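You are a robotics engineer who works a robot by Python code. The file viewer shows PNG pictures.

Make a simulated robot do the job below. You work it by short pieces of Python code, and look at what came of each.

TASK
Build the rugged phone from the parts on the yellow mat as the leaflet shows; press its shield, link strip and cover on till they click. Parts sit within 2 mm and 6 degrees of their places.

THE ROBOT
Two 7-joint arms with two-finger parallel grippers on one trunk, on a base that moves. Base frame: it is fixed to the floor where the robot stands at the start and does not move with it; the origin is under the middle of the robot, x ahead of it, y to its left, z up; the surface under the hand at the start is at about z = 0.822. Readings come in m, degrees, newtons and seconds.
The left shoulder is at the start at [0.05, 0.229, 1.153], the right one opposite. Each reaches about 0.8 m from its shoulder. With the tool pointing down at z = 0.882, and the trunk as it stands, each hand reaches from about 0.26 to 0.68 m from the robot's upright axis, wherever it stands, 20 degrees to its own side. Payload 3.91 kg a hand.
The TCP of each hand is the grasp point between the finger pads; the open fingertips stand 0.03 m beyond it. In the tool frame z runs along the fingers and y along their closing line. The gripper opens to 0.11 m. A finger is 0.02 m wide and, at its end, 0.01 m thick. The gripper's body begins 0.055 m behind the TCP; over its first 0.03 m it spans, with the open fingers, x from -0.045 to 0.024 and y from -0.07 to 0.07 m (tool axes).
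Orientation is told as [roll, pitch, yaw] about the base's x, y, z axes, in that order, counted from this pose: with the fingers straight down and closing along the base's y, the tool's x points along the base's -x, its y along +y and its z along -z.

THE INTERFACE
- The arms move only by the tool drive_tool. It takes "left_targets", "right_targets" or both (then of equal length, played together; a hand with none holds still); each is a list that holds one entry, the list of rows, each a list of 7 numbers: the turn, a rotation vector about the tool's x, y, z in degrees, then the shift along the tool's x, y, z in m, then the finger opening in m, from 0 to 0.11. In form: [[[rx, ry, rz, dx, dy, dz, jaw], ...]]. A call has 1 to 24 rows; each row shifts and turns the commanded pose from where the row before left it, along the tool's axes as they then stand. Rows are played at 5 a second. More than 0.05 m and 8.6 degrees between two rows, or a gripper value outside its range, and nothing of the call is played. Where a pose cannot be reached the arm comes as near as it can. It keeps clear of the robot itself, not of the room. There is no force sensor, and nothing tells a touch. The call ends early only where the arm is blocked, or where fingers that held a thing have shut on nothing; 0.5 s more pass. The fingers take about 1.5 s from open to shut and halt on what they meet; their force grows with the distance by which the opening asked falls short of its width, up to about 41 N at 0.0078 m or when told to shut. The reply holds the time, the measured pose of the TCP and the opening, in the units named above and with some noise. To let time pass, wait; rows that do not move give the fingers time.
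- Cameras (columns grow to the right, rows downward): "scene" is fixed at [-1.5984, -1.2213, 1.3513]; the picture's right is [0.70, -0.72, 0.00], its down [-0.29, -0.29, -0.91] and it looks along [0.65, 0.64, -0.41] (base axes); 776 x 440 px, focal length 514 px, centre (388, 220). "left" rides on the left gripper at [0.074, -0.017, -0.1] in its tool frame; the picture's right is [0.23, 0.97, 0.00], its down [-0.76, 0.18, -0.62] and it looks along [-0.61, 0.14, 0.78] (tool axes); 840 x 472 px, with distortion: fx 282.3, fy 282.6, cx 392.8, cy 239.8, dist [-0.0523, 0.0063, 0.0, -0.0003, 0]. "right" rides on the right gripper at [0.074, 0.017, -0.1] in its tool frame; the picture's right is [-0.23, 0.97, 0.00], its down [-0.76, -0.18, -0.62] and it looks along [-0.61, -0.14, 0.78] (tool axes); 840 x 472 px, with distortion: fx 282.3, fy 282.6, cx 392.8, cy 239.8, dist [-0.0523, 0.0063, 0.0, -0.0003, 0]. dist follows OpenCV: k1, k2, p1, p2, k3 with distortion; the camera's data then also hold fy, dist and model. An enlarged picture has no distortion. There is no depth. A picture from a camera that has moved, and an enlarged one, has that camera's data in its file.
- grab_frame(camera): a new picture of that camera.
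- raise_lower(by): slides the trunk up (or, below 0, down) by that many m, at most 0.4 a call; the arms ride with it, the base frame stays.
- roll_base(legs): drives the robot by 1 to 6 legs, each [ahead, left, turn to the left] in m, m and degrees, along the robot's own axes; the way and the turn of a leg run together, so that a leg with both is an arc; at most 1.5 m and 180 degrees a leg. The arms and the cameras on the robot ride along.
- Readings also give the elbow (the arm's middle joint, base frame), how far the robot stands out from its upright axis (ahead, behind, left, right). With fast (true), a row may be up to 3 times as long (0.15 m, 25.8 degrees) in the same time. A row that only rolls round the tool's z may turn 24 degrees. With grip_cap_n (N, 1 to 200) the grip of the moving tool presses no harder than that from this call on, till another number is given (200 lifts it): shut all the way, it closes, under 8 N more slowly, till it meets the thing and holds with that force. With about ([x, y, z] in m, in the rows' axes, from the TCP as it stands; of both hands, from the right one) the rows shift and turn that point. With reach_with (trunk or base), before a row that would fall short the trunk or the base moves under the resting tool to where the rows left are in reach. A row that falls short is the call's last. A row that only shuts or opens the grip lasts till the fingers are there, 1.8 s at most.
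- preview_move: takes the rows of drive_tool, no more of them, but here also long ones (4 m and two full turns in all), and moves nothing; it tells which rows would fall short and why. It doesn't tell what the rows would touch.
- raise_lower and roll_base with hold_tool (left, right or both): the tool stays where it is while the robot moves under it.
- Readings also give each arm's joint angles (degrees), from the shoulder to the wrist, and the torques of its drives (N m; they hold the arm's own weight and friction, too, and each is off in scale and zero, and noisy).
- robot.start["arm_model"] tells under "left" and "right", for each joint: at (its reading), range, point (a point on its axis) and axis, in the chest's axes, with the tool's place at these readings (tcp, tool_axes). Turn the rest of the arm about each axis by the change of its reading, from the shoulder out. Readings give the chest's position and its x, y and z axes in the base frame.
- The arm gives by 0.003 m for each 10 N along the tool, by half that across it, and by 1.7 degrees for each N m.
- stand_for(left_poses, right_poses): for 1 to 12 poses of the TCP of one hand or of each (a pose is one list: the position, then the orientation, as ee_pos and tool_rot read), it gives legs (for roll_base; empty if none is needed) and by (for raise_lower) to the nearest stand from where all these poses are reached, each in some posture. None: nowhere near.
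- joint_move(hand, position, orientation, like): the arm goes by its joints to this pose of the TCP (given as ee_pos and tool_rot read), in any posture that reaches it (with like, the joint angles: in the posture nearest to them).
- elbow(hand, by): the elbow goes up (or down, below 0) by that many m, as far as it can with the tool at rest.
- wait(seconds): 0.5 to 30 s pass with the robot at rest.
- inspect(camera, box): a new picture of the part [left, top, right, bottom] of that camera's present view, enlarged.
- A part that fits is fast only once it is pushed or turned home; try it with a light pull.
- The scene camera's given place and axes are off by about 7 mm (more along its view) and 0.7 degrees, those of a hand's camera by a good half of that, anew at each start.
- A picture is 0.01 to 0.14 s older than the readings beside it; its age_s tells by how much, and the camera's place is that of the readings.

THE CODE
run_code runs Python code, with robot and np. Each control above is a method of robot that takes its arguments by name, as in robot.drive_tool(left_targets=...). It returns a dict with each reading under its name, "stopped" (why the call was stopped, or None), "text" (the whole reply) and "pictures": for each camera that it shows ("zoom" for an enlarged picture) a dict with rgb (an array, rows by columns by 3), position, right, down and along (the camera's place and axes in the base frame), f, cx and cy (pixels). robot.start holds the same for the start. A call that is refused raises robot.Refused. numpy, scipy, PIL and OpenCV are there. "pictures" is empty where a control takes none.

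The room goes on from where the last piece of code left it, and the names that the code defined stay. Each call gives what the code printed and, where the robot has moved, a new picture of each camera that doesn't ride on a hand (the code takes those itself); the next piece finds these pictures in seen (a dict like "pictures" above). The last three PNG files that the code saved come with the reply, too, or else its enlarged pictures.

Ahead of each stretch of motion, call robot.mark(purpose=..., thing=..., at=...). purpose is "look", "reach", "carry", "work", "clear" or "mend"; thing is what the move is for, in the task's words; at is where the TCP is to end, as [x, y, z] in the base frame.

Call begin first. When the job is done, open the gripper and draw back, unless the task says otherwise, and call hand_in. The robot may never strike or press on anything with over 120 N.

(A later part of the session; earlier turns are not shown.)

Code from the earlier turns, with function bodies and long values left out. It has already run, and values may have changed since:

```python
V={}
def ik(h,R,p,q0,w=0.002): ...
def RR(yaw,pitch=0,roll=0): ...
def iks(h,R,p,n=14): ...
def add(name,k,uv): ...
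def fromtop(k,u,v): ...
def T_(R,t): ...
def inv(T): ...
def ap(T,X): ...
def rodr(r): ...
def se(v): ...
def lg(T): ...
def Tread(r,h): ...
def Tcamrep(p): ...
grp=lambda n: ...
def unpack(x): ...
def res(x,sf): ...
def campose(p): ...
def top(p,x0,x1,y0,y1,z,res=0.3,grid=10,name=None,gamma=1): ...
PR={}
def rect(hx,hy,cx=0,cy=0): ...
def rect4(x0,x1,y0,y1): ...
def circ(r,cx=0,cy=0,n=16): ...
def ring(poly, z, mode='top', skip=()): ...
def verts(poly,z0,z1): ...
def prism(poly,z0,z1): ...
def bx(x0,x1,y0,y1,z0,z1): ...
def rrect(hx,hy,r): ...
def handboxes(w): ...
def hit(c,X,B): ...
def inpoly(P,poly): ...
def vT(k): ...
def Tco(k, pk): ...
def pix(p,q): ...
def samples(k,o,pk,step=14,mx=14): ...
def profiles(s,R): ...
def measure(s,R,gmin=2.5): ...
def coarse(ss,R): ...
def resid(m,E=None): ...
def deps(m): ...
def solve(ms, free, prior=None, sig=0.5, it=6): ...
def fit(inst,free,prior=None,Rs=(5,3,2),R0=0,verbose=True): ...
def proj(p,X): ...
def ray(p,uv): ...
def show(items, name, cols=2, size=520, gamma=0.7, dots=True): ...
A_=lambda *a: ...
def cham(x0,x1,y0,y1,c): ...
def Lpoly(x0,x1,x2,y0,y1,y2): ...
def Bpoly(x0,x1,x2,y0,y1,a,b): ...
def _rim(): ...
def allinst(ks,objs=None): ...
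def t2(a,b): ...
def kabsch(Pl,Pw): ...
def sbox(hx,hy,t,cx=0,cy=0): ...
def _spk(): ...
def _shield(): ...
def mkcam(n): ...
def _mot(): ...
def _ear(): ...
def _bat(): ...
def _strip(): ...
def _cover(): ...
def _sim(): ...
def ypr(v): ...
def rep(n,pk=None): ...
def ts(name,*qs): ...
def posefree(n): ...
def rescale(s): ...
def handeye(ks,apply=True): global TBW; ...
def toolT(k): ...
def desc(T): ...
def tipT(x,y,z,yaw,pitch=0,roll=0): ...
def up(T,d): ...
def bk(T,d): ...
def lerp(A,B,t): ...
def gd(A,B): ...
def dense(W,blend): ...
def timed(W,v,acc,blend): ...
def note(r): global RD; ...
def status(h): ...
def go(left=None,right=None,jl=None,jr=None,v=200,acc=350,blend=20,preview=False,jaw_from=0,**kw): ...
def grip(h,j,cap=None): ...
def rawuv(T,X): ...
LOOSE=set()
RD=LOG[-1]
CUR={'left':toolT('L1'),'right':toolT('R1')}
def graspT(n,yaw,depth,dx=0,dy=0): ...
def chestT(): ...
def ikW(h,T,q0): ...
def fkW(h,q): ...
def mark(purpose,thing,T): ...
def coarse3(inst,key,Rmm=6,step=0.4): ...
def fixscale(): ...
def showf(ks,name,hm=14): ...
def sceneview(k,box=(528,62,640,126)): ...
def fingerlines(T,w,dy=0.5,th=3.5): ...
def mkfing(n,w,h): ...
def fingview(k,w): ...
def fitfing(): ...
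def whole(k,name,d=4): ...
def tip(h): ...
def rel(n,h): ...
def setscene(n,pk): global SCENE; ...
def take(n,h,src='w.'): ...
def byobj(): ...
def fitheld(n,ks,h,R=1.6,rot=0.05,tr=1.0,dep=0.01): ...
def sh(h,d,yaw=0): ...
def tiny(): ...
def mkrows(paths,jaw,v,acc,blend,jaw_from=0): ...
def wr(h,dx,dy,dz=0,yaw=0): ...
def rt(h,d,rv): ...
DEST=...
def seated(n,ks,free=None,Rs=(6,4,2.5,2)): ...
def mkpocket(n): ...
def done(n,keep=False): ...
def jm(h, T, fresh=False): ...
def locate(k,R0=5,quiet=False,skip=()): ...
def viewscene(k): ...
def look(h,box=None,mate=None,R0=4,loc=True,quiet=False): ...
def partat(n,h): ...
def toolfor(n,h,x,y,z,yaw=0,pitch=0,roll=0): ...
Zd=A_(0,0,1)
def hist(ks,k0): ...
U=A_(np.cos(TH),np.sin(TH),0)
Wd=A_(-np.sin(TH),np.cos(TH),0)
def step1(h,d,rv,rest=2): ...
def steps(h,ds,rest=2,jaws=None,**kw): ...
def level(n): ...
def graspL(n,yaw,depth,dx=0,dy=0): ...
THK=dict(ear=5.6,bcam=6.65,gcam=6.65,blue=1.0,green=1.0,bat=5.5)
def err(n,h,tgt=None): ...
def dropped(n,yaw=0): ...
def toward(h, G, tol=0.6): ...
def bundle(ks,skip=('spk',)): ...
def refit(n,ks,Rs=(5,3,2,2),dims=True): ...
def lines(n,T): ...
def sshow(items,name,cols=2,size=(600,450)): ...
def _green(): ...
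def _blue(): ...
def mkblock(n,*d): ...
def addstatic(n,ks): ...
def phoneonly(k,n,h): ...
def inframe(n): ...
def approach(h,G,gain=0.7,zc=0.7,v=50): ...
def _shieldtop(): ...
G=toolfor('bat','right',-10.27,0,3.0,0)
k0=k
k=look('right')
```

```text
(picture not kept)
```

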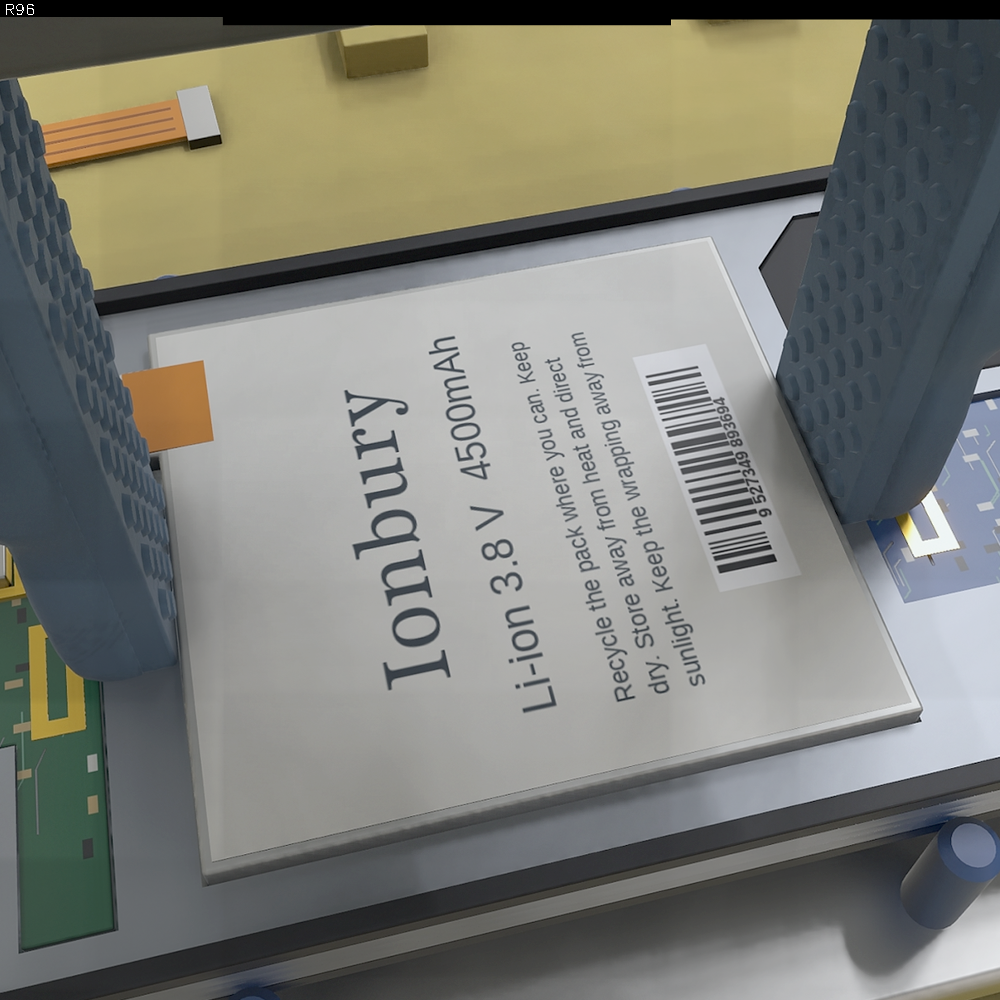

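```python
grip('right',71)
dropped('bat'); k0=k; k=look('right'); hist([k],k0)
seated('bat',[k],free=[0,1,2,3,4,5]); inframe('bat')
show([(k,A_(-10,0,3),52)],'b',1,1000,dots=False)
```

```text
right read tip [-10.93  -0.05   1.37] ypr [-89.81  -0.1    0.1 ] w 70.6 q [ 82  15 -96  94 -98  82 -11] t 123.1
R97 n 410/412 med 0.18 in1 0.99 tip [-9.81 -0.11  0.5 ] ypr [-89.79  -0.03   0.05] | vs aim [-0.12 -0.09 -0.87] [-0.02  0.04  0.  ] | vs cmd [-0.07 -0.3   0.83] | frame yaw,x,y [ 0.06  0.29 -0.09]
R97 uwz act [-0.11  0.07  0.08] [-0.02 -0.04 -0.01] cmd [0. 0. 0.] [0. 0. 0.] [14.82, -0.4, 5.85, 0.13, -0.04, 0.03, 0.05]
fit n 66/76 med 0.19 in1 0.91
bat pos [-9.76  0.39  0.23] ypr [-0.01  0.08  0.37] dim [ 33.59  30.93   5.54  28.33  37.51 -25.54 -14.35   0.32]
bat in frame [-10.04   0.49   0.23] [-0.07  0.08  0.37]
at 123 s; pictures: scene, z.png, b.png
```

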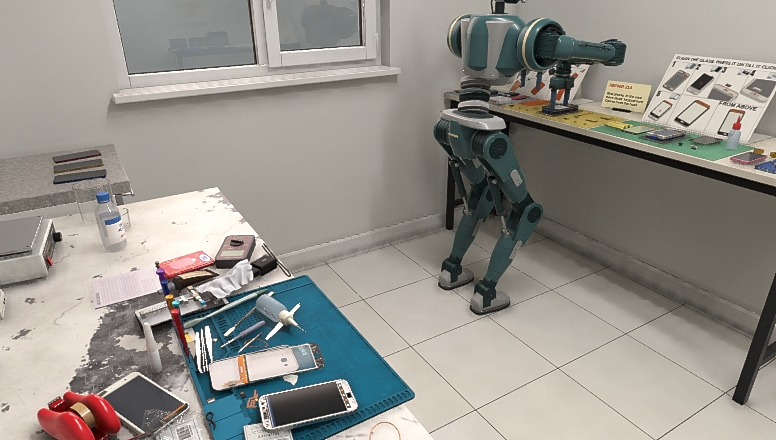

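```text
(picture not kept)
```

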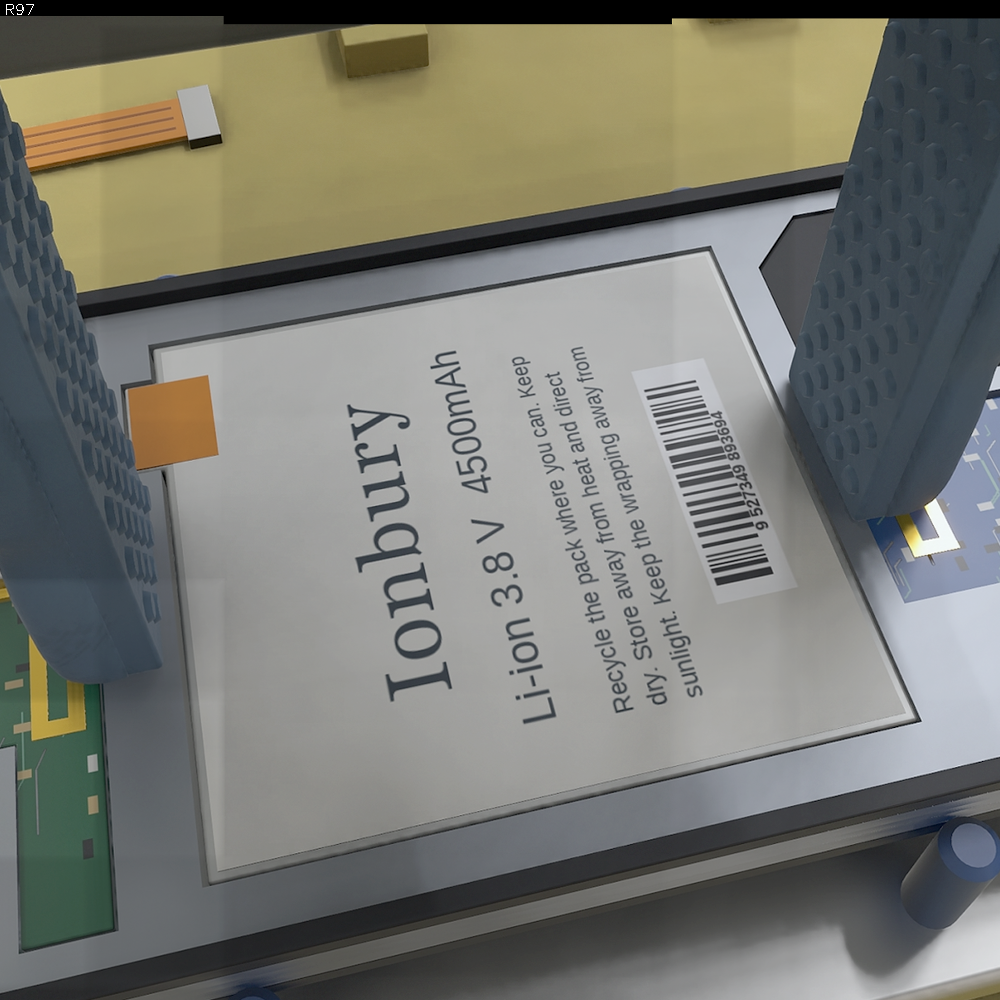

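```python
done('bat'); setscene('pB','gone')
print(np.round(PR['strip'],2))
Gs=graspL('strip',0,1.1); print(desc(Gs))
mark('reach','link strip',Gs)
t=tip('right')
P=[up(CUR['right'],20),lerp(up(CUR['right'],26),up(Gs,50),0.8),up(Gs,26),up(Gs,9)]
go(right=P,jr=18,preview=True)
go(right=P,jr=18,jaw_from=2,blend=14)
k=look('right',R0=6); byobj(); rel('strip','right')
whole(k,'a')
```

```text
[45.02  2.49  5.93  2.02  4.47 -0.23  0.4 ]
tip [ 61.08 -92.22 -24.13] ypr [3.96 0.   0.  ]
18 rows: every row is in reach
right read tip [ 60.46 -91.9  -14.83] ypr [3.79 0.1  0.  ] w 19.2 q [  82   25  -98   85  -96   79 -123] t 127.1
R98 n 443/445 med 0.23 in1 0.96 tip [ 61.2  -92.25 -16.35] ypr [ 3.79  0.1  -0.02] | vs aim [ 0.12 -0.03 -1.22] [-0.02  0.1  -0.17] | vs cmd [ 0.04 -0.33 -0.4 ] | frame yaw,x,y [ 0.11  0.17 -0.11]
{'rim': (125, 0.24), 'screw': (10, 0.26), 'mat': (21, 0.56), 'strip': (98, 0.32), 'pE': (36, 0.14), 'bkA': (72, 0.5), 'pM': (81, 0.08)}
tool in strip tip [ 0.12 -0.04  6.68] ypr [-0.17  0.1  -0.02]
at 127 s; pictures: scene, z.png, a.png
```

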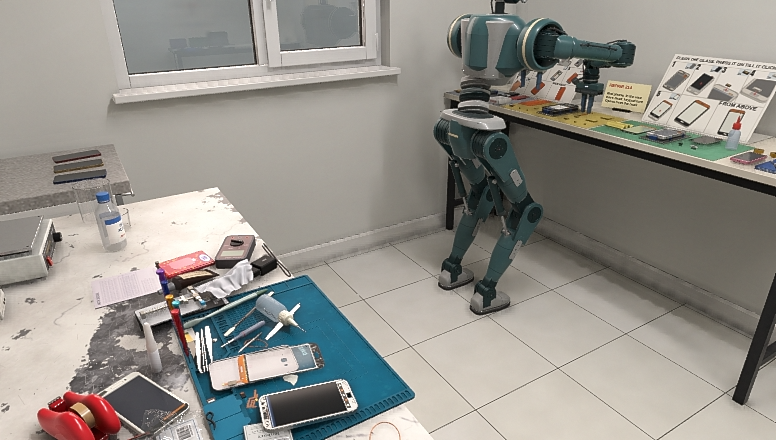

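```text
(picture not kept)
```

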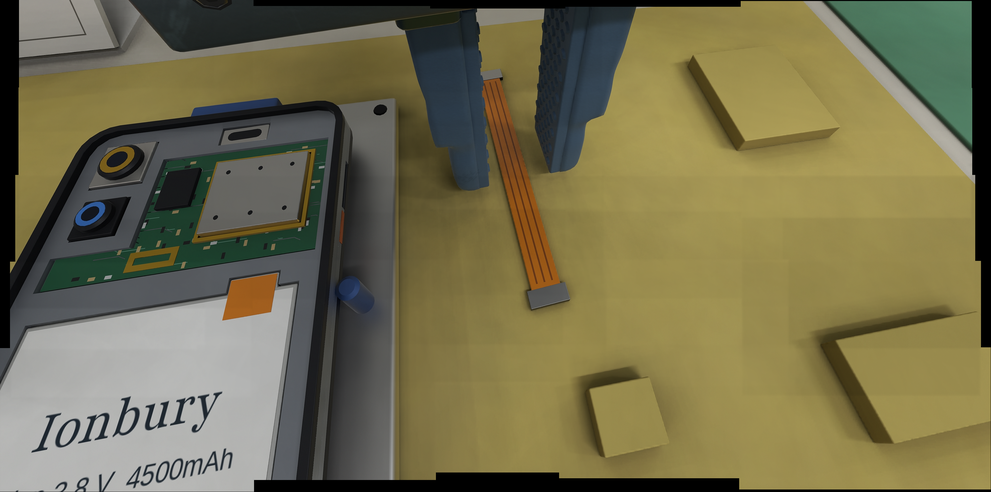

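```python
steps('right',[[0,0,-4.6],[0,0,-3.0]])
k0=k; k=look('right'); rel('strip','right'); hist([k],k0)
show([(k,PR['w.strip'][3:],30),(k,ap(se(PR['w.strip']),[-42,0,0]),12)],'b',2,700,dots=False)
```

```text
right read tip [ 60.39 -93.67 -23.43] ypr [3.79 0.1  0.  ] w 19.2 q [  82   25  -98   84  -96   78 -123] t 127.9
R99 n 425/426 med 0.25 in1 0.96 tip [ 60.84 -92.22 -23.87] ypr [ 3.84  0.11 -0.06] | vs aim [-0.36  0.03  0.08] [-0.04  0.01  0.05] | vs cmd [-0.34 -0.31 -0.32] | frame yaw,x,y [ 0.11  0.15 -0.12]
tool in strip tip [-0.24  0.01 -0.84] ypr [-0.12  0.11 -0.06]
R99 uwz act [-0.14  0.33 -7.52] [-0.02  0.04  0.05] cmd [ 0.02 -0.01 -7.6 ] [0. 0. 0.] [16.02, 0.5, 5.71, 0.08, 0.0, 0.0, 0.06]
at 128 s; pictures: scene, z.png, b.png
```

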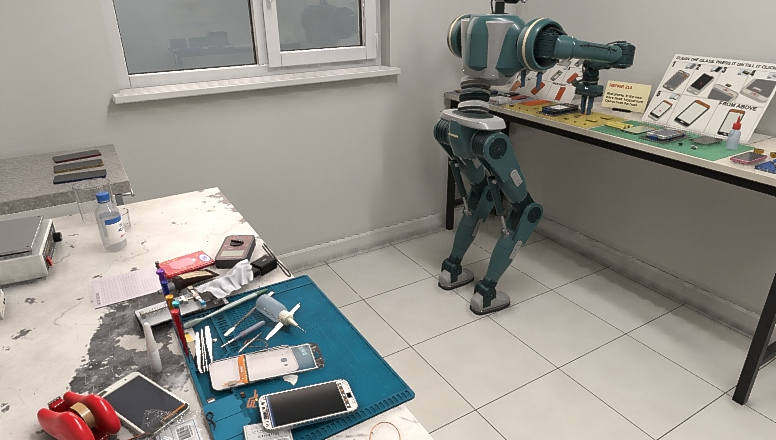

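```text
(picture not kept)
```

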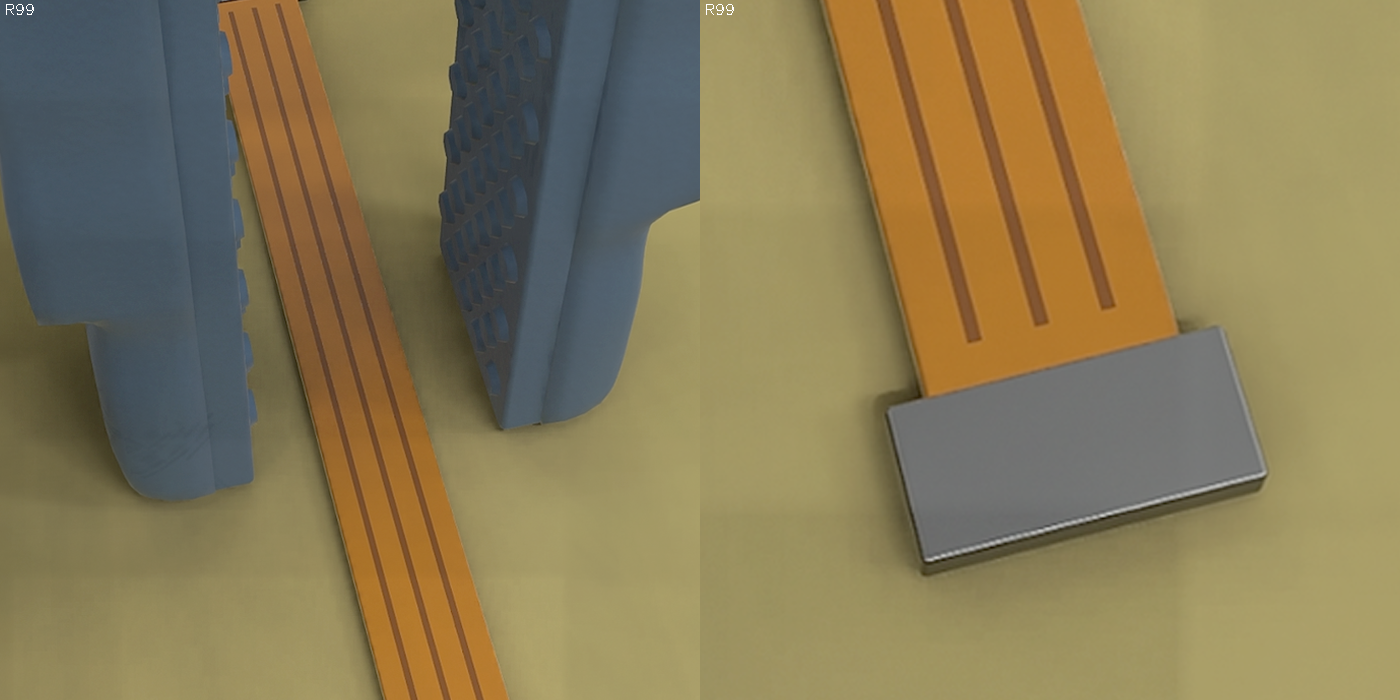

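```python
grip('right',6,cap=4)
LOOSE.add('strip'); k0=k; k=look('right'); hist([k],k0)
PR['w0.strip']=PR['w.strip'].copy()
fit([(k,'strip','w.strip')],{'w.strip':[2,3,4]},Rs=(10,6,3,2)); rep('strip'); rel('strip','right')
take('strip','right'); viewscene(k)
show([(k,PR['w.strip'][3:],30),(k,ap(se(PR['w.strip']),[-42,0,0]),12)],'b',2,700)
```

```text
right read tip [ 60.39 -93.67 -23.43] ypr [3.79 0.1  0.  ] w 8.0 q [  82   25  -98   84  -96   78 -123] t 129.1
R100 n 326/326 med 0.24 in1 0.98 tip [ 60.84 -92.27 -23.83] ypr [ 3.83  0.1  -0.04] | vs aim [-0.36 -0.03  0.12] [-0.03 -0.    0.03] | vs cmd [-0.33 -0.36 -0.28] | frame yaw,x,y [ 0.1   0.16 -0.16]
R100 uwz act [-0.05 -0.03  0.04] [ 0.   -0.02 -0.02] cmd [0. 0. 0.] [0. 0. 0.] [16.05, 0.25, 5.81, -0.13, 0.0, 0.03, 0.06]
fit n 68/68 med 0.22 in1 0.96
strip pos [ 61.1  -92.41 -23.03] ypr [3.77 0.   0.  ] dim [45.02  2.49  5.93  2.02  4.47 -0.23  0.4 ]
tool in strip tip [-0.24  0.15 -0.8 ] ypr [ 0.05  0.1  -0.04]
at 129 s; pictures: scene, z.png, b.png
```

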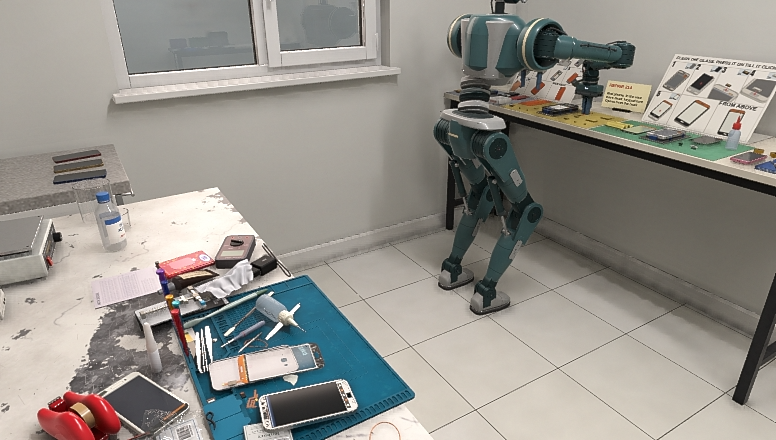

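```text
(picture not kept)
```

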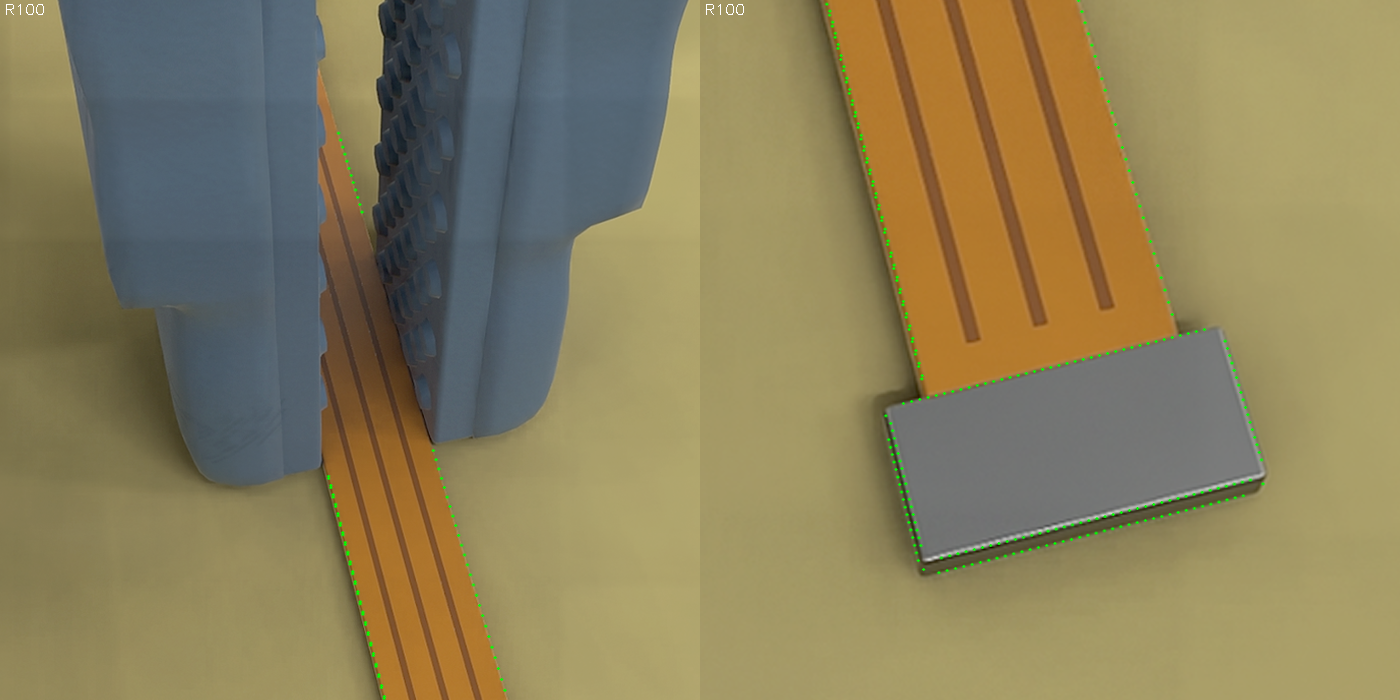

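```python
def pads(kg,kb):
    seated('green',kg,free=[2,3,4],Rs=(5,3,2)); g=ap(inv(se(PR['ph.'+kg[-1]]))@se(PR['p.green']),[PR['green'][10],PR['green'][11],0.2])
    seated('blue',kb,free=[2,3,4],Rs=(6,3,2)); b=ap(inv(se(PR['ph.'+kb[-1]]))@se(PR['p.blue']),[PR['blue'][4],PR['blue'][5],0.2])
    print('pads',np.round(g,2),np.round(b,2),'mid',np.round((g+b)/2,2),'yaw %.2f'%np.degrees(np.arctan2(*(g-b)[1::-1]))); return g,b
g_,b_=pads(['R99','R100'],['R94','R95'])
m_=(g_+b_)/2; ys=np.degrees(np.arctan2(*(g_-b_)[1::-1]))
DEST['strip']=(m_[0],m_[1],2.2,None); THK['strip']=2.0
G=toolfor('strip','right',m_[0],m_[1],2.5,ys/2); print(desc(G))
if abs(m_[0]+9)<0.6 and abs(m_[1]-8)<0.6:
    mark('carry','link strip',G)
    go(right=[up(CUR['right'],44),up(G,20),up(G,8)],blend=14)
    k=look('right',box=[100,0,700,340],R0=6); byobj(); fitheld('strip',[k],'right',R=0,rot=0.3,dep=0.1); err('strip','right')
    whole(k,'a')
```

```text
fit n 402/526 med 0.38 in1 0.85
green pos [49.9  -0.85 -0.8 ] ypr [ 0.01 -0.06  0.06] dim [ 17.49  33.44  -9.57  14.45   1.     1.5  -15.5   12.44  14.44   1.1  -13.51   8.46   2.56   6.04   0.93   0.22]
fit n 93/143 med 0.32 in1 0.78
blue pos [-61.45   8.02  -1.01] ypr [-0.2   0.06 -0.68] dim [13.96 10.98  4.99  1.    7.98  0.    2.55  6.06  0.26  1.6 ]
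pads [36.25  7.7  -0.6 ] [-53.77   8.17  -0.82] mid [-8.76  7.94 -0.71] yaw -0.30
tip [-8.86  7.91  1.7 ] ypr [ 0.    0.1  -0.04]
right read tip [-9.71 10.   10.77] ypr [0.09 0.2  0.1 ] w 7.9 q [  85   14  -98   93  -95   81 -100] t 131.0
R101 n 443/481 med 0.37 in1 0.89 tip [-9.17  8.49  9.96] ypr [-0.02  0.08  0.07] | vs aim [-0.3   0.58  0.25] [ 0.11 -0.02 -0.02] | vs cmd [-0.32  0.42  0.02] | frame yaw,x,y [ 0.08  0.25 -0.06]
{'rim': (72, 0.31), 'screw': (13, 0.44), 'mat': (15, 0.59), 'cover': (29, 0.3), 'pK': (65, 0.28), 'pV': (31, 0.63), 'bkA': (50, 0.73), 'bkB': (66, 0.7), 'bkE': (42, 0.33), 'pU': (54, 0.11), 'pM': (6, 0.2)}
held n 66/68 med 0.20 in1 0.97 | tool in part tip [-0.24  0.06 -0.82] ypr [-0.05  0.    0.01]
part in frame [-9.17  8.5  10.77] ypr [-0.05  0.08  0.06]
part in frame [-9.17  8.5  10.77] ypr [-0.05  0.08  0.06]
bottom err xyz [-0.41  0.56  8.77] uw [0.27 0.65]
at 131 s; pictures: scene, z.png, a.png
```

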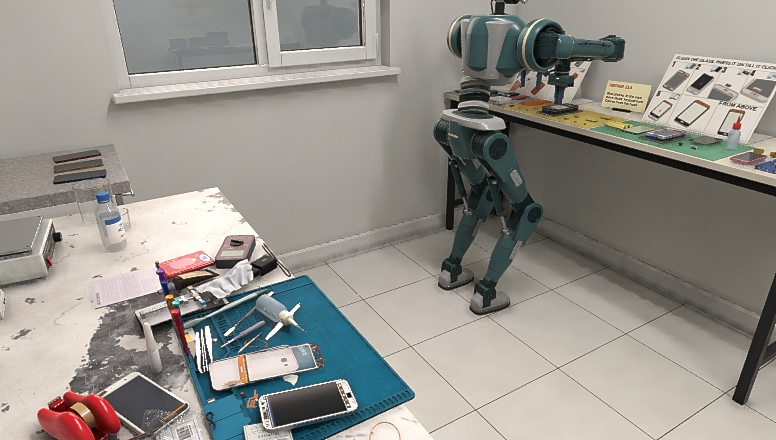

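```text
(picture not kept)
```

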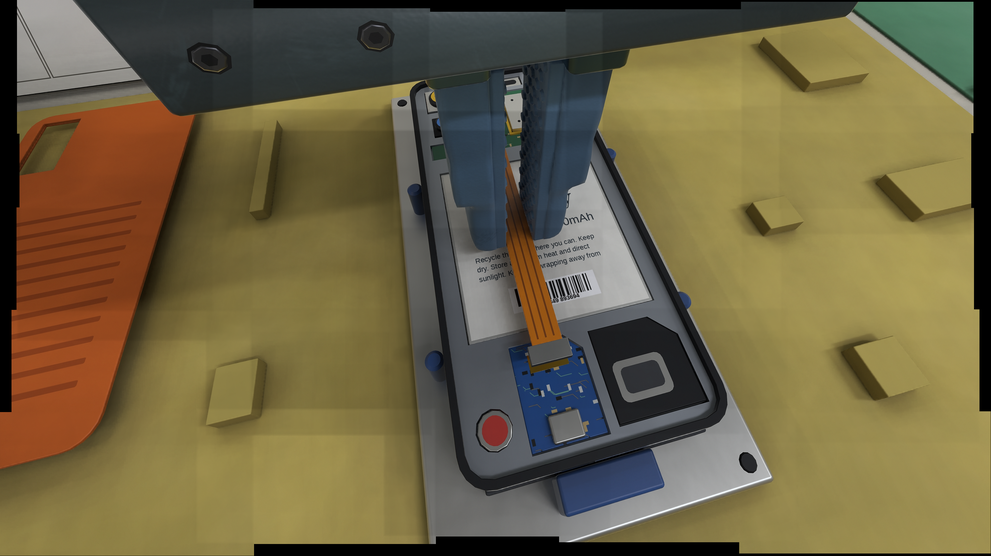

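```python
steps('right',[[0.3,-0.35,-4.0],[0,0,-2.8]])
k0=k; k=look('right'); fitheld('strip',[k],'right',R=0); err('strip','right'); hist([k],k0)
```

```text
right read tip [-8.77  5.91  4.37] ypr [0.09 0.2  0.1 ] w 7.9 q [  85   14  -98   93  -95   81 -100] t 132.1
R102 n 442/467 med 0.36 in1 0.87 tip [-8.77  7.03  3.85] ypr [-0.02  0.08  0.11] | vs aim [ 0.1  -1.11  0.7 ] [ 0.04 -0.   -0.01] | vs cmd [-0.24 -0.68  0.71] | frame yaw,x,y [ 0.06  0.27 -0.06]
held n 67/68 med 0.26 in1 0.97 | tool in part tip [-0.23  0.05 -0.82] ypr [-0.07 -0.    0.01]
part in frame [-8.81  7.04  4.67] ypr [-0.01  0.08  0.1 ]
part in frame [-8.81  7.04  4.67] ypr [-0.01  0.08  0.1 ]
bottom err xyz [-0.05 -0.89  2.67] uw [-0.79 -0.42]
R102 uwz act [-1.06 -1.1  -6.1 ] [ 0.02 -0.03 -0.01] cmd [-0.14 -0.45 -6.8 ] [0. 0. 0.] [15.19, -0.55, 5.93, 0.02, 0.0, 0.03, 0.03]
at 132 s; pictures: scene, z.png
```

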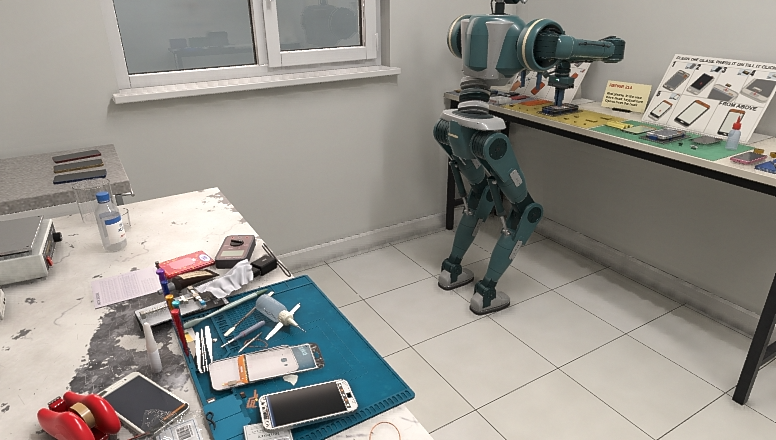

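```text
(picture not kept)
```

```python
steps('right',[0.8*U+0.4*Wd-1.9*Zd])
k0=k; k=look('right'); fitheld('strip',[k],'right',R=0); err('strip','right'); hist([k],k0)
show([(k,A_(-54,8,0),14),(k,A_(36,8,0),20)],'b',2,700,dots=False)
```

```text
right read tip [-7.51  7.05  2.37] ypr [0.09 0.2  0.1 ] w 7.9 q [  85   14  -98   93  -96   81 -100] t 132.7
R103 n 434/461 med 0.35 in1 0.88 tip [-8.4   8.    1.78] ypr [-0.    0.1   0.11] | vs aim [ 0.3   0.08 -0.17] [-0.    0.02  0.02] | vs cmd [ 0.06 -0.61  0.54] | frame yaw,x,y [ 0.06  0.27 -0.05]
held n 68/68 med 0.23 in1 0.97 | tool in part tip [-0.23  0.06 -0.82] ypr [-0.04 -0.    0.01]
part in frame [-8.44  8.01  2.6 ] ypr [-0.01  0.1   0.1 ]
part in frame [-8.44  8.01  2.6 ] ypr [-0.01  0.1   0.1 ]
bottom err xyz [0.32 0.07 0.6 ] uw [ 0.23 -0.24]
R103 uwz act [ 1.03  0.17 -2.07] [0.02 0.01 0.02] cmd [ 0.8  0.4 -1.9] [-0.  0. -0.] [15.1, 0.18, 6.03, -0.07, -0.06, -0.01, 0.06]
at 133 s; pictures: scene, z.png, b.png
```

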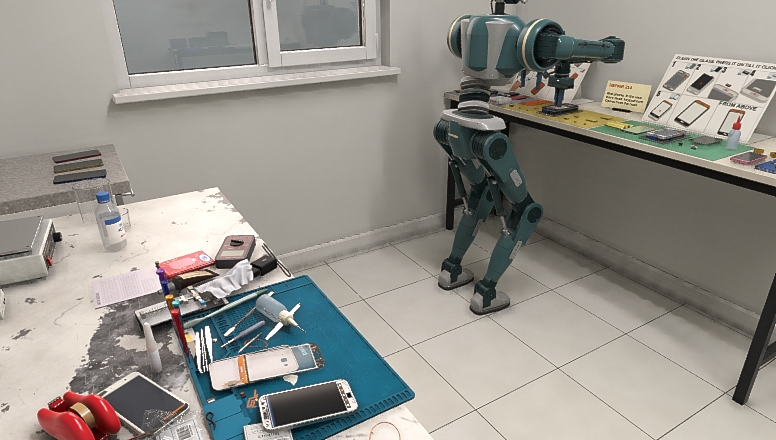

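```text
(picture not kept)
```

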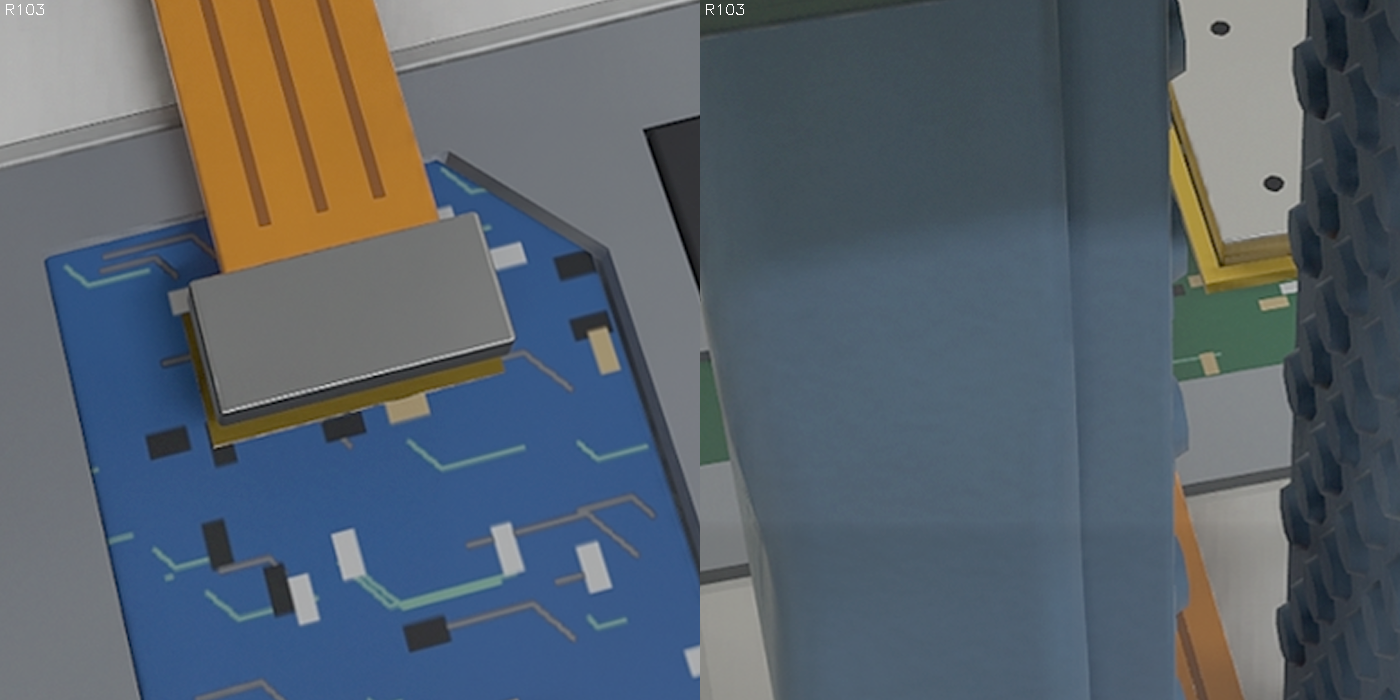

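```python
grip('right',22)
dropped('strip'); k0=k; k=look('right'); hist([k],k0)
PR['p.strip']=A_(0,0,0.05,-8.17,7.95,2.2); seated('strip',[k],free=[1,2,3,4,5]); inframe('strip'); print({a[1]:round(float(b),2) for a,b in solve.sd.items()})
show([(k,A_(-54,8,0),14),(k,A_(36,8,0),16)],'b',2,700,dots=False)
```

```text
right read tip [-7.51  7.05  2.37] ypr [0.09 0.2  0.1 ] w 21.8 q [  85   14  -98   93  -96   81 -100] t 133.3
R104 n 420/445 med 0.34 in1 0.87 tip [-8.34  7.99  1.78] ypr [-0.01  0.1   0.1 ] | vs aim [ 0.36  0.07 -0.18] [-0.    0.02  0.02] | vs cmd [ 0.12 -0.61  0.54] | frame yaw,x,y [ 0.07  0.28 -0.04]
R104 uwz act [ 0.03 -0.05 -0.  ] [-0.   -0.   -0.01] cmd [0. 0. 0.] [0. 0. 0.] [15.11, -0.14, 5.82, -0.08, -0.01, 0.01, 0.05]
fit n 108/109 med 0.21 in1 0.94
strip pos [-8.72  8.    2.9 ] ypr [-0.04  0.39 -0.  ] dim [45.02  2.49  5.93  2.02  4.47 -0.23  0.4 ]
strip in frame [-8.98  8.05  2.9 ] [-0.11  0.39 -0.  ]
{1: 0.22, 2: 0.04, 3: 0.1, 4: 0.04, 5: 0.28}
at 133 s; pictures: scene, z.png, b.png
```

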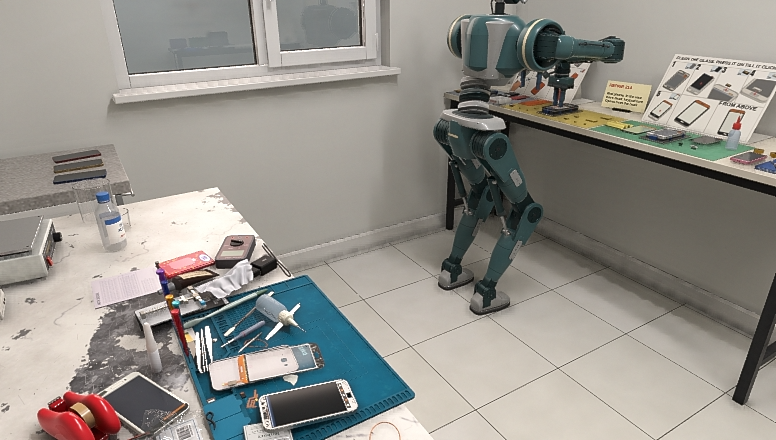

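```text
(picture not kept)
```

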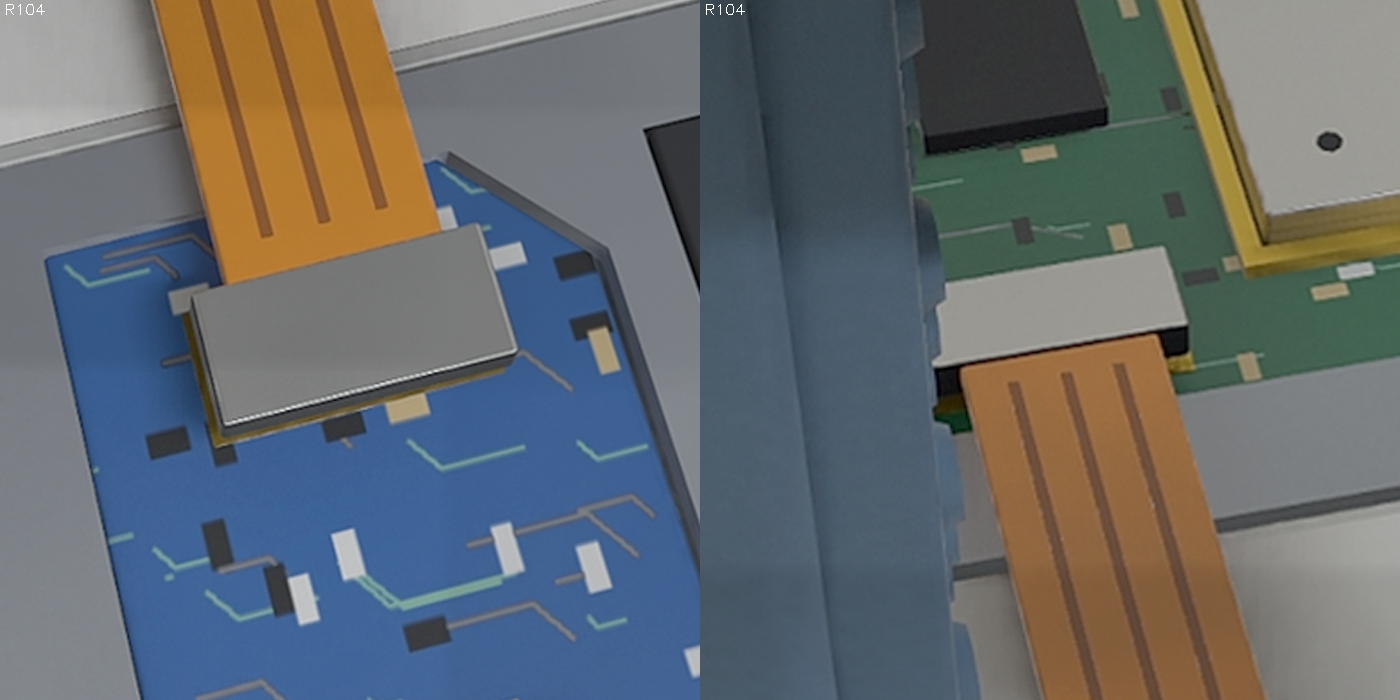

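```python
PR['p.strip']=A_(0,0,-0.04,-8.6,8.0,2.3); seated('strip',[k],free=[2,3,4,5]); kpre=k
mark('work','link strip',tipT(-8.5,8,1.3,0))
steps('right',[[0,0,3.6],[0,0,0]],jaws=[22,0],rest=0)
k0=k; k=look('right'); hist([k],k0); tq0=np.array(RD['right_joint torques'])
t=tip('right'); print(t)
if abs(t[1]-8)<1.2 and t[2]>3.5:
    dz=t[2]+3.2
    steps('right',[[0,0,-dz*f] for f in(.3,.26,.23,.21)])
    k0=k; k=look('right',R0=6); hist([k],k0); print(np.array(RD['right_joint torques'])-tq0)
show([(kpre,A_(-54,8,0),14),(k,A_(-54,8,0),14),(kpre,A_(-18,8,0),20),(k,A_(-18,8,0),20)],'b',2,600,dots=False)
```

```text
fit n 108/109 med 0.22 in1 0.88
strip pos [-8.55  7.94  2.43] ypr [-0.01  0.    0.  ] dim [45.02  2.49  5.93  2.02  4.47 -0.23  0.4 ]
right read tip [-6.59  7.74  6.07] ypr [0.09 0.1  0.2 ] w 0.0 q [  85   14  -98   93  -95   81 -100] t 134.8
R105 n 450/474 med 0.38 in1 0.86 tip [-7.83  7.81  5.73] ypr [0.   0.05 0.13] | vs aim [ 0.51 -0.18  0.35] [ 0.02 -0.05  0.01] | vs cmd [ 0.64 -0.8   0.89] | frame yaw,x,y [ 0.06  0.26 -0.06]
R105 uwz act [ 0.09 -0.52  3.95] [-0.03 -0.04  0.01] cmd [-0.    0.01  3.6 ] [-0.  0.  0.] [15.16, -0.16, 5.68, 0.05, -0.04, 0.0, 0.07]
[-7.8263  7.8115  5.7291]
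right read tip [-8.84  7.46  2.17] ypr [-0.01  0.    0.2 ] w 0.0 q [  84   14  -98   92  -96   80 -101] t 136.1
R106 n 446/470 med 0.38 in1 0.88 tip [-7.91  7.79  1.25] ypr [ 0.   -0.06  0.15] | vs aim [-0.08 -0.02  4.45] [ 0.02 -0.11  0.  ] | vs cmd [ 0.55 -0.81  5.34] | frame yaw,x,y [ 0.05  0.29 -0.03]
R106 uwz act [-0.1   0.1  -4.48] [-0.08 -0.07  0.  ] cmd [-0.01 -0.02 -8.93] [ 0. -0. -0.] [11.28, -0.72, 3.21, -0.58, -0.15, -0.34, 0.05]
[-3.88 -0.56 -2.47 -0.63 -0.11 -0.34 -0.02]
at 136 s; pictures: scene, z.png, b.png
```

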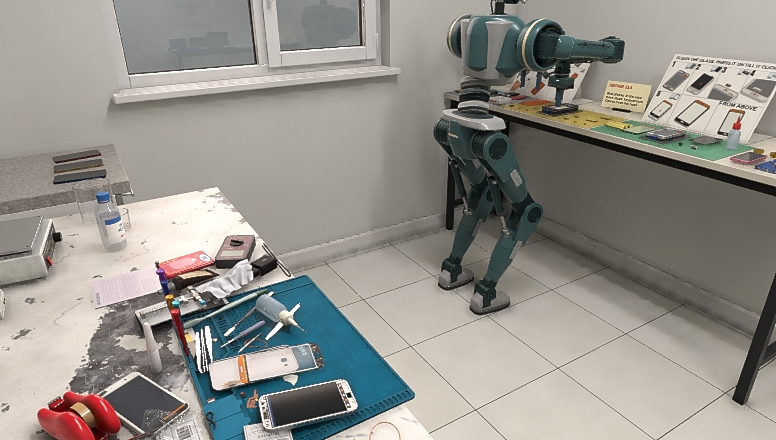

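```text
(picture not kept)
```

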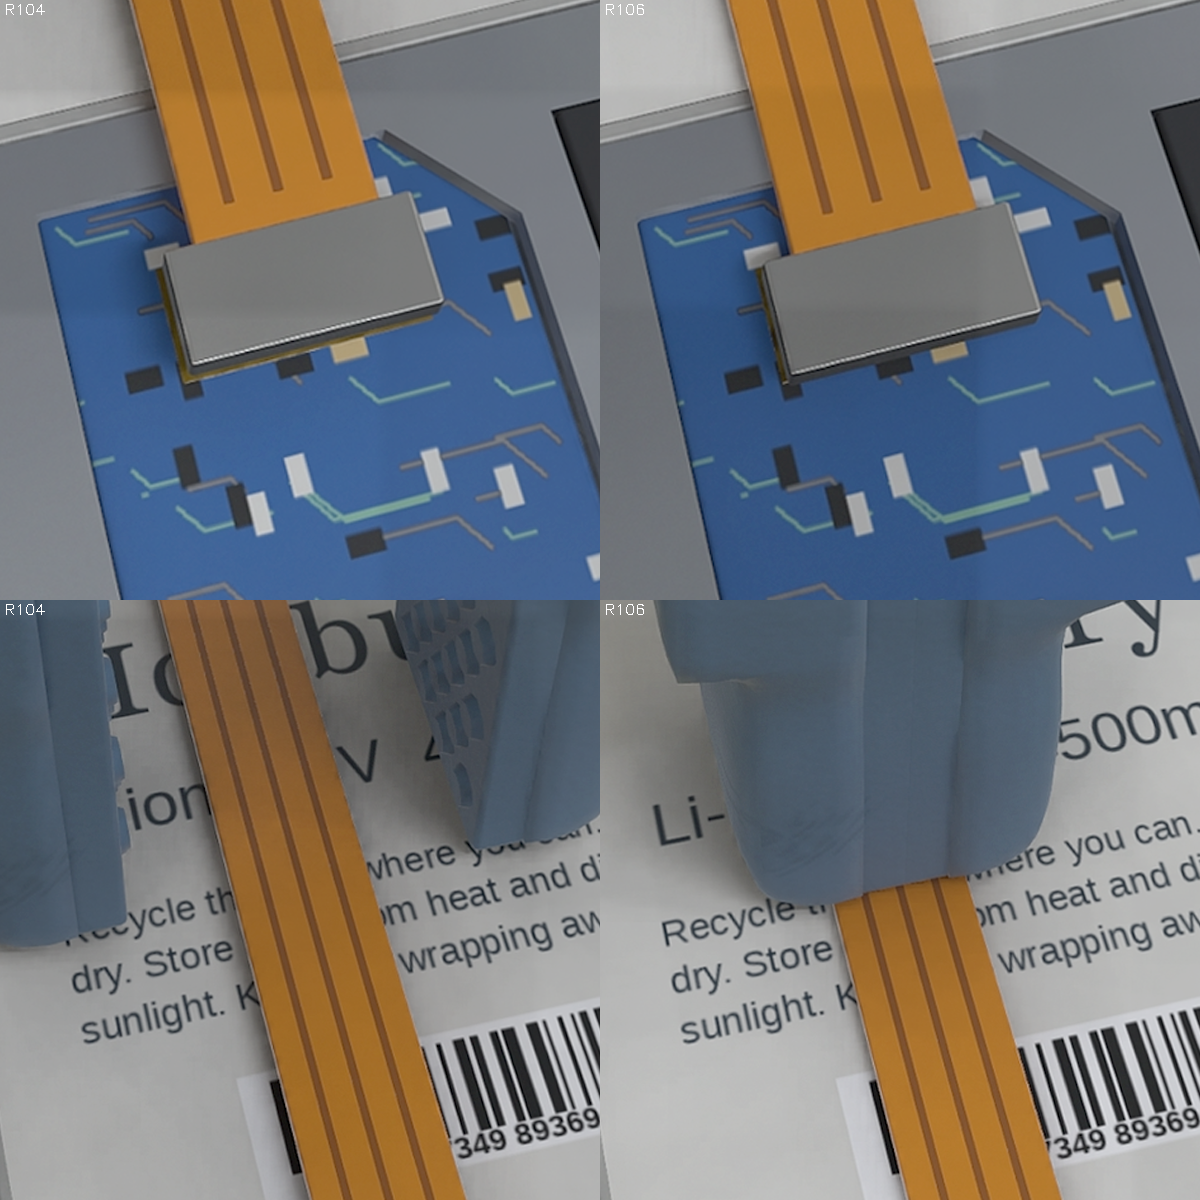

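```python
CUR['right']=up(CUR['right'],-4.5)
mark('clear','link strip',tipT(-8,8,12,0))
steps('right',[[0,0,4],[0,0,6],[0,0,5]],jaws=[0,0,40],rest=1)
kp=k; k=look('right',R0=6)
PR['p.strip']=A_(0,0,-0.04,-8.6,8.0,1.3); seated('strip',[k],free=[2,3,4,5]); inframe('strip')
seated('strip',[k],free=[1,2,3,4,5]); inframe('strip')
show([(kpre,A_(-54,8,0),12),(k,A_(-54,8,0),12),(kpre,A_(36,8,0),12),(k,A_(36,8,0),12)],'b',2,600,dots=False)
```

```text
right read tip [-7.7   7.3  12.37] ypr [0.09 0.1  0.3 ] w 40.0 q [  85   14  -98   93  -95   81 -100] t 137.2
R107 n 445/483 med 0.33 in1 0.88 tip [-8.01  7.69 10.83] ypr [ 0.03 -0.01  0.1 ] | vs aim [-0.1  -0.1  -0.92] [-0.04  0.05  0.03] | vs cmd [ 0.44 -0.93 -0.08] | frame yaw,x,y [ 0.06  0.2  -0.12]
fit n 116/116 med 0.20 in1 0.91
strip pos [-8.8   7.89  1.29] ypr [0.07 0.   0.  ] dim [45.02  2.49  5.93  2.02  4.47 -0.23  0.4 ]
strip in frame [-8.99  8.01  1.29] [0.01 0.   0.  ]
fit n 116/116 med 0.18 in1 0.94
strip pos [-8.96  7.96  1.78] ypr [0.01 0.4  0.  ] dim [45.02  2.49  5.93  2.02  4.47 -0.23  0.4 ]
strip in frame [-9.15  8.08  1.78] [-0.05  0.4   0.  ]
at 137 s; pictures: scene, z.png, b.png
```

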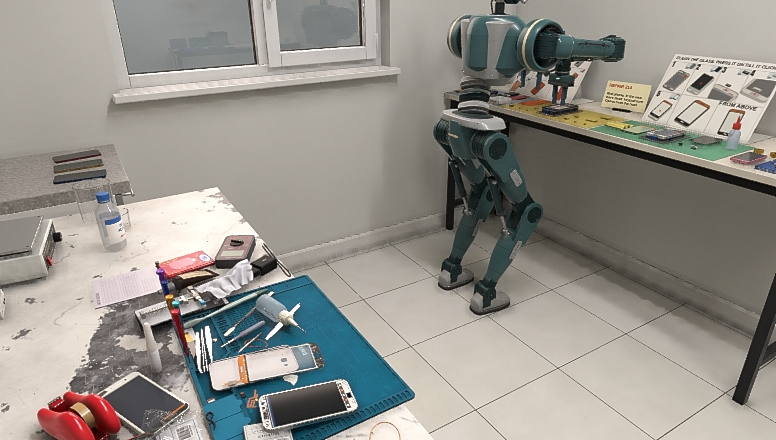

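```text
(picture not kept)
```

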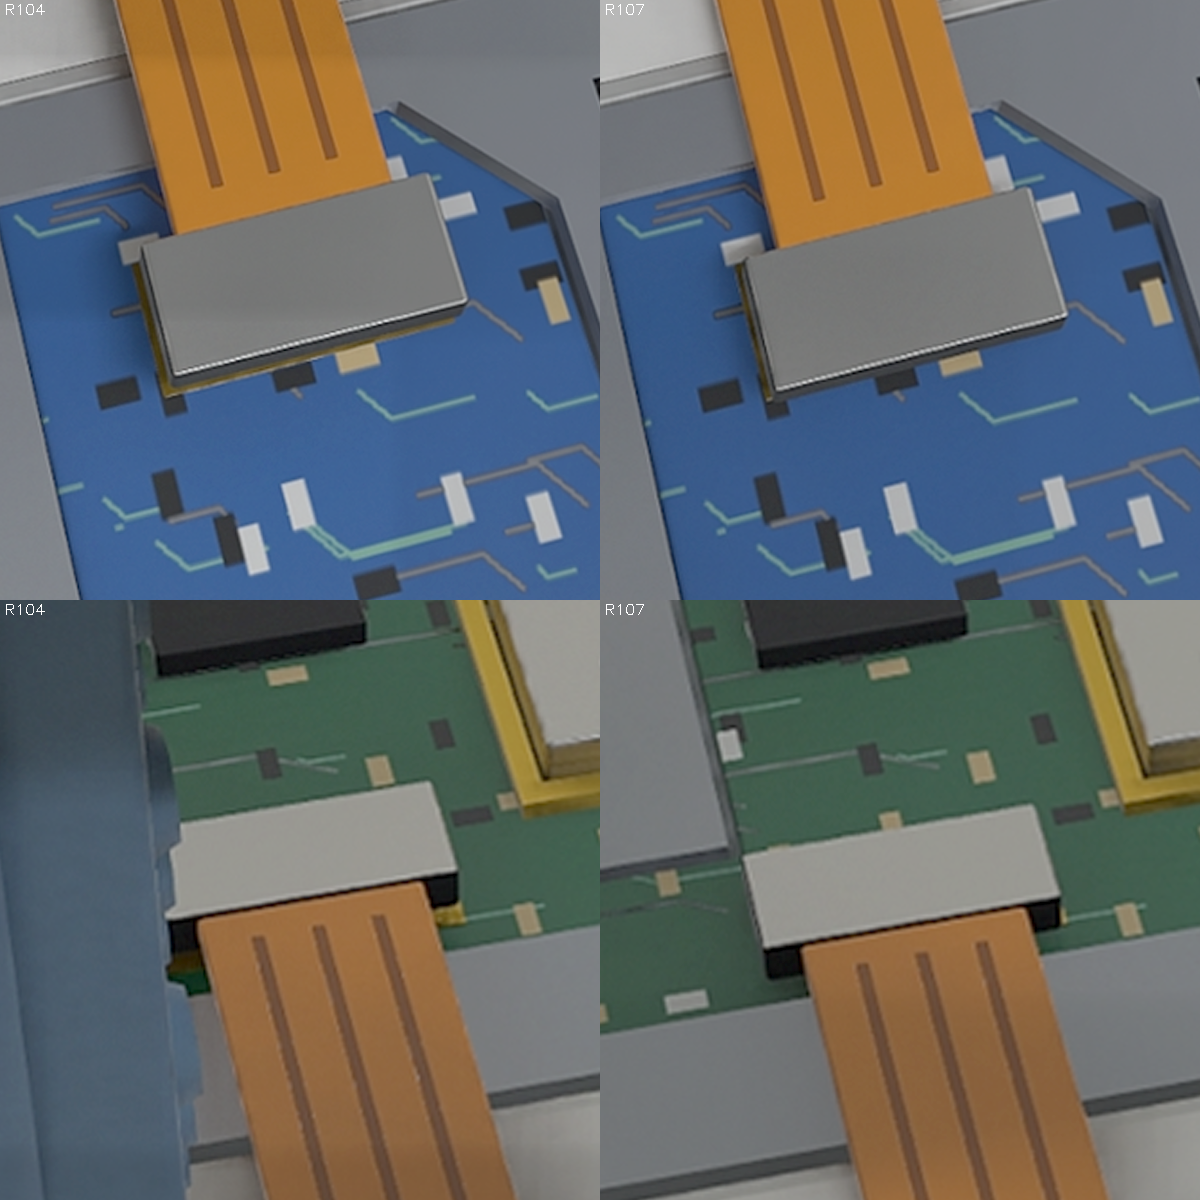

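```python
setscene('strip','gone')
top(V[k],-86,86,-44,44,0,0.14,1000,'a')
print(np.round(PR['cover'],2)); rep('cover')
show([('R101',ap(se(PR['w.cover']),[-70,-30,0]),25),('L90',ap(se(PR['w.cover']),[-70,32,0]),25),('L90',ap(se(PR['w.cover']),[60,25,0]),28),('R107',ap(se(PR['w.cover']),[0,-39,0]),25)],'b',2,600,dots=False)
```

```text
[80.99 39.    1.   42.58 75.6  16.55 33.48]
cover pos [ 38.66 187.93 -16.08] ypr [0.58 0.   0.  ] dim [80.99 39.    1.   42.58 75.6  16.55 33.48]
at 137 s; pictures: a.png, b.png
```

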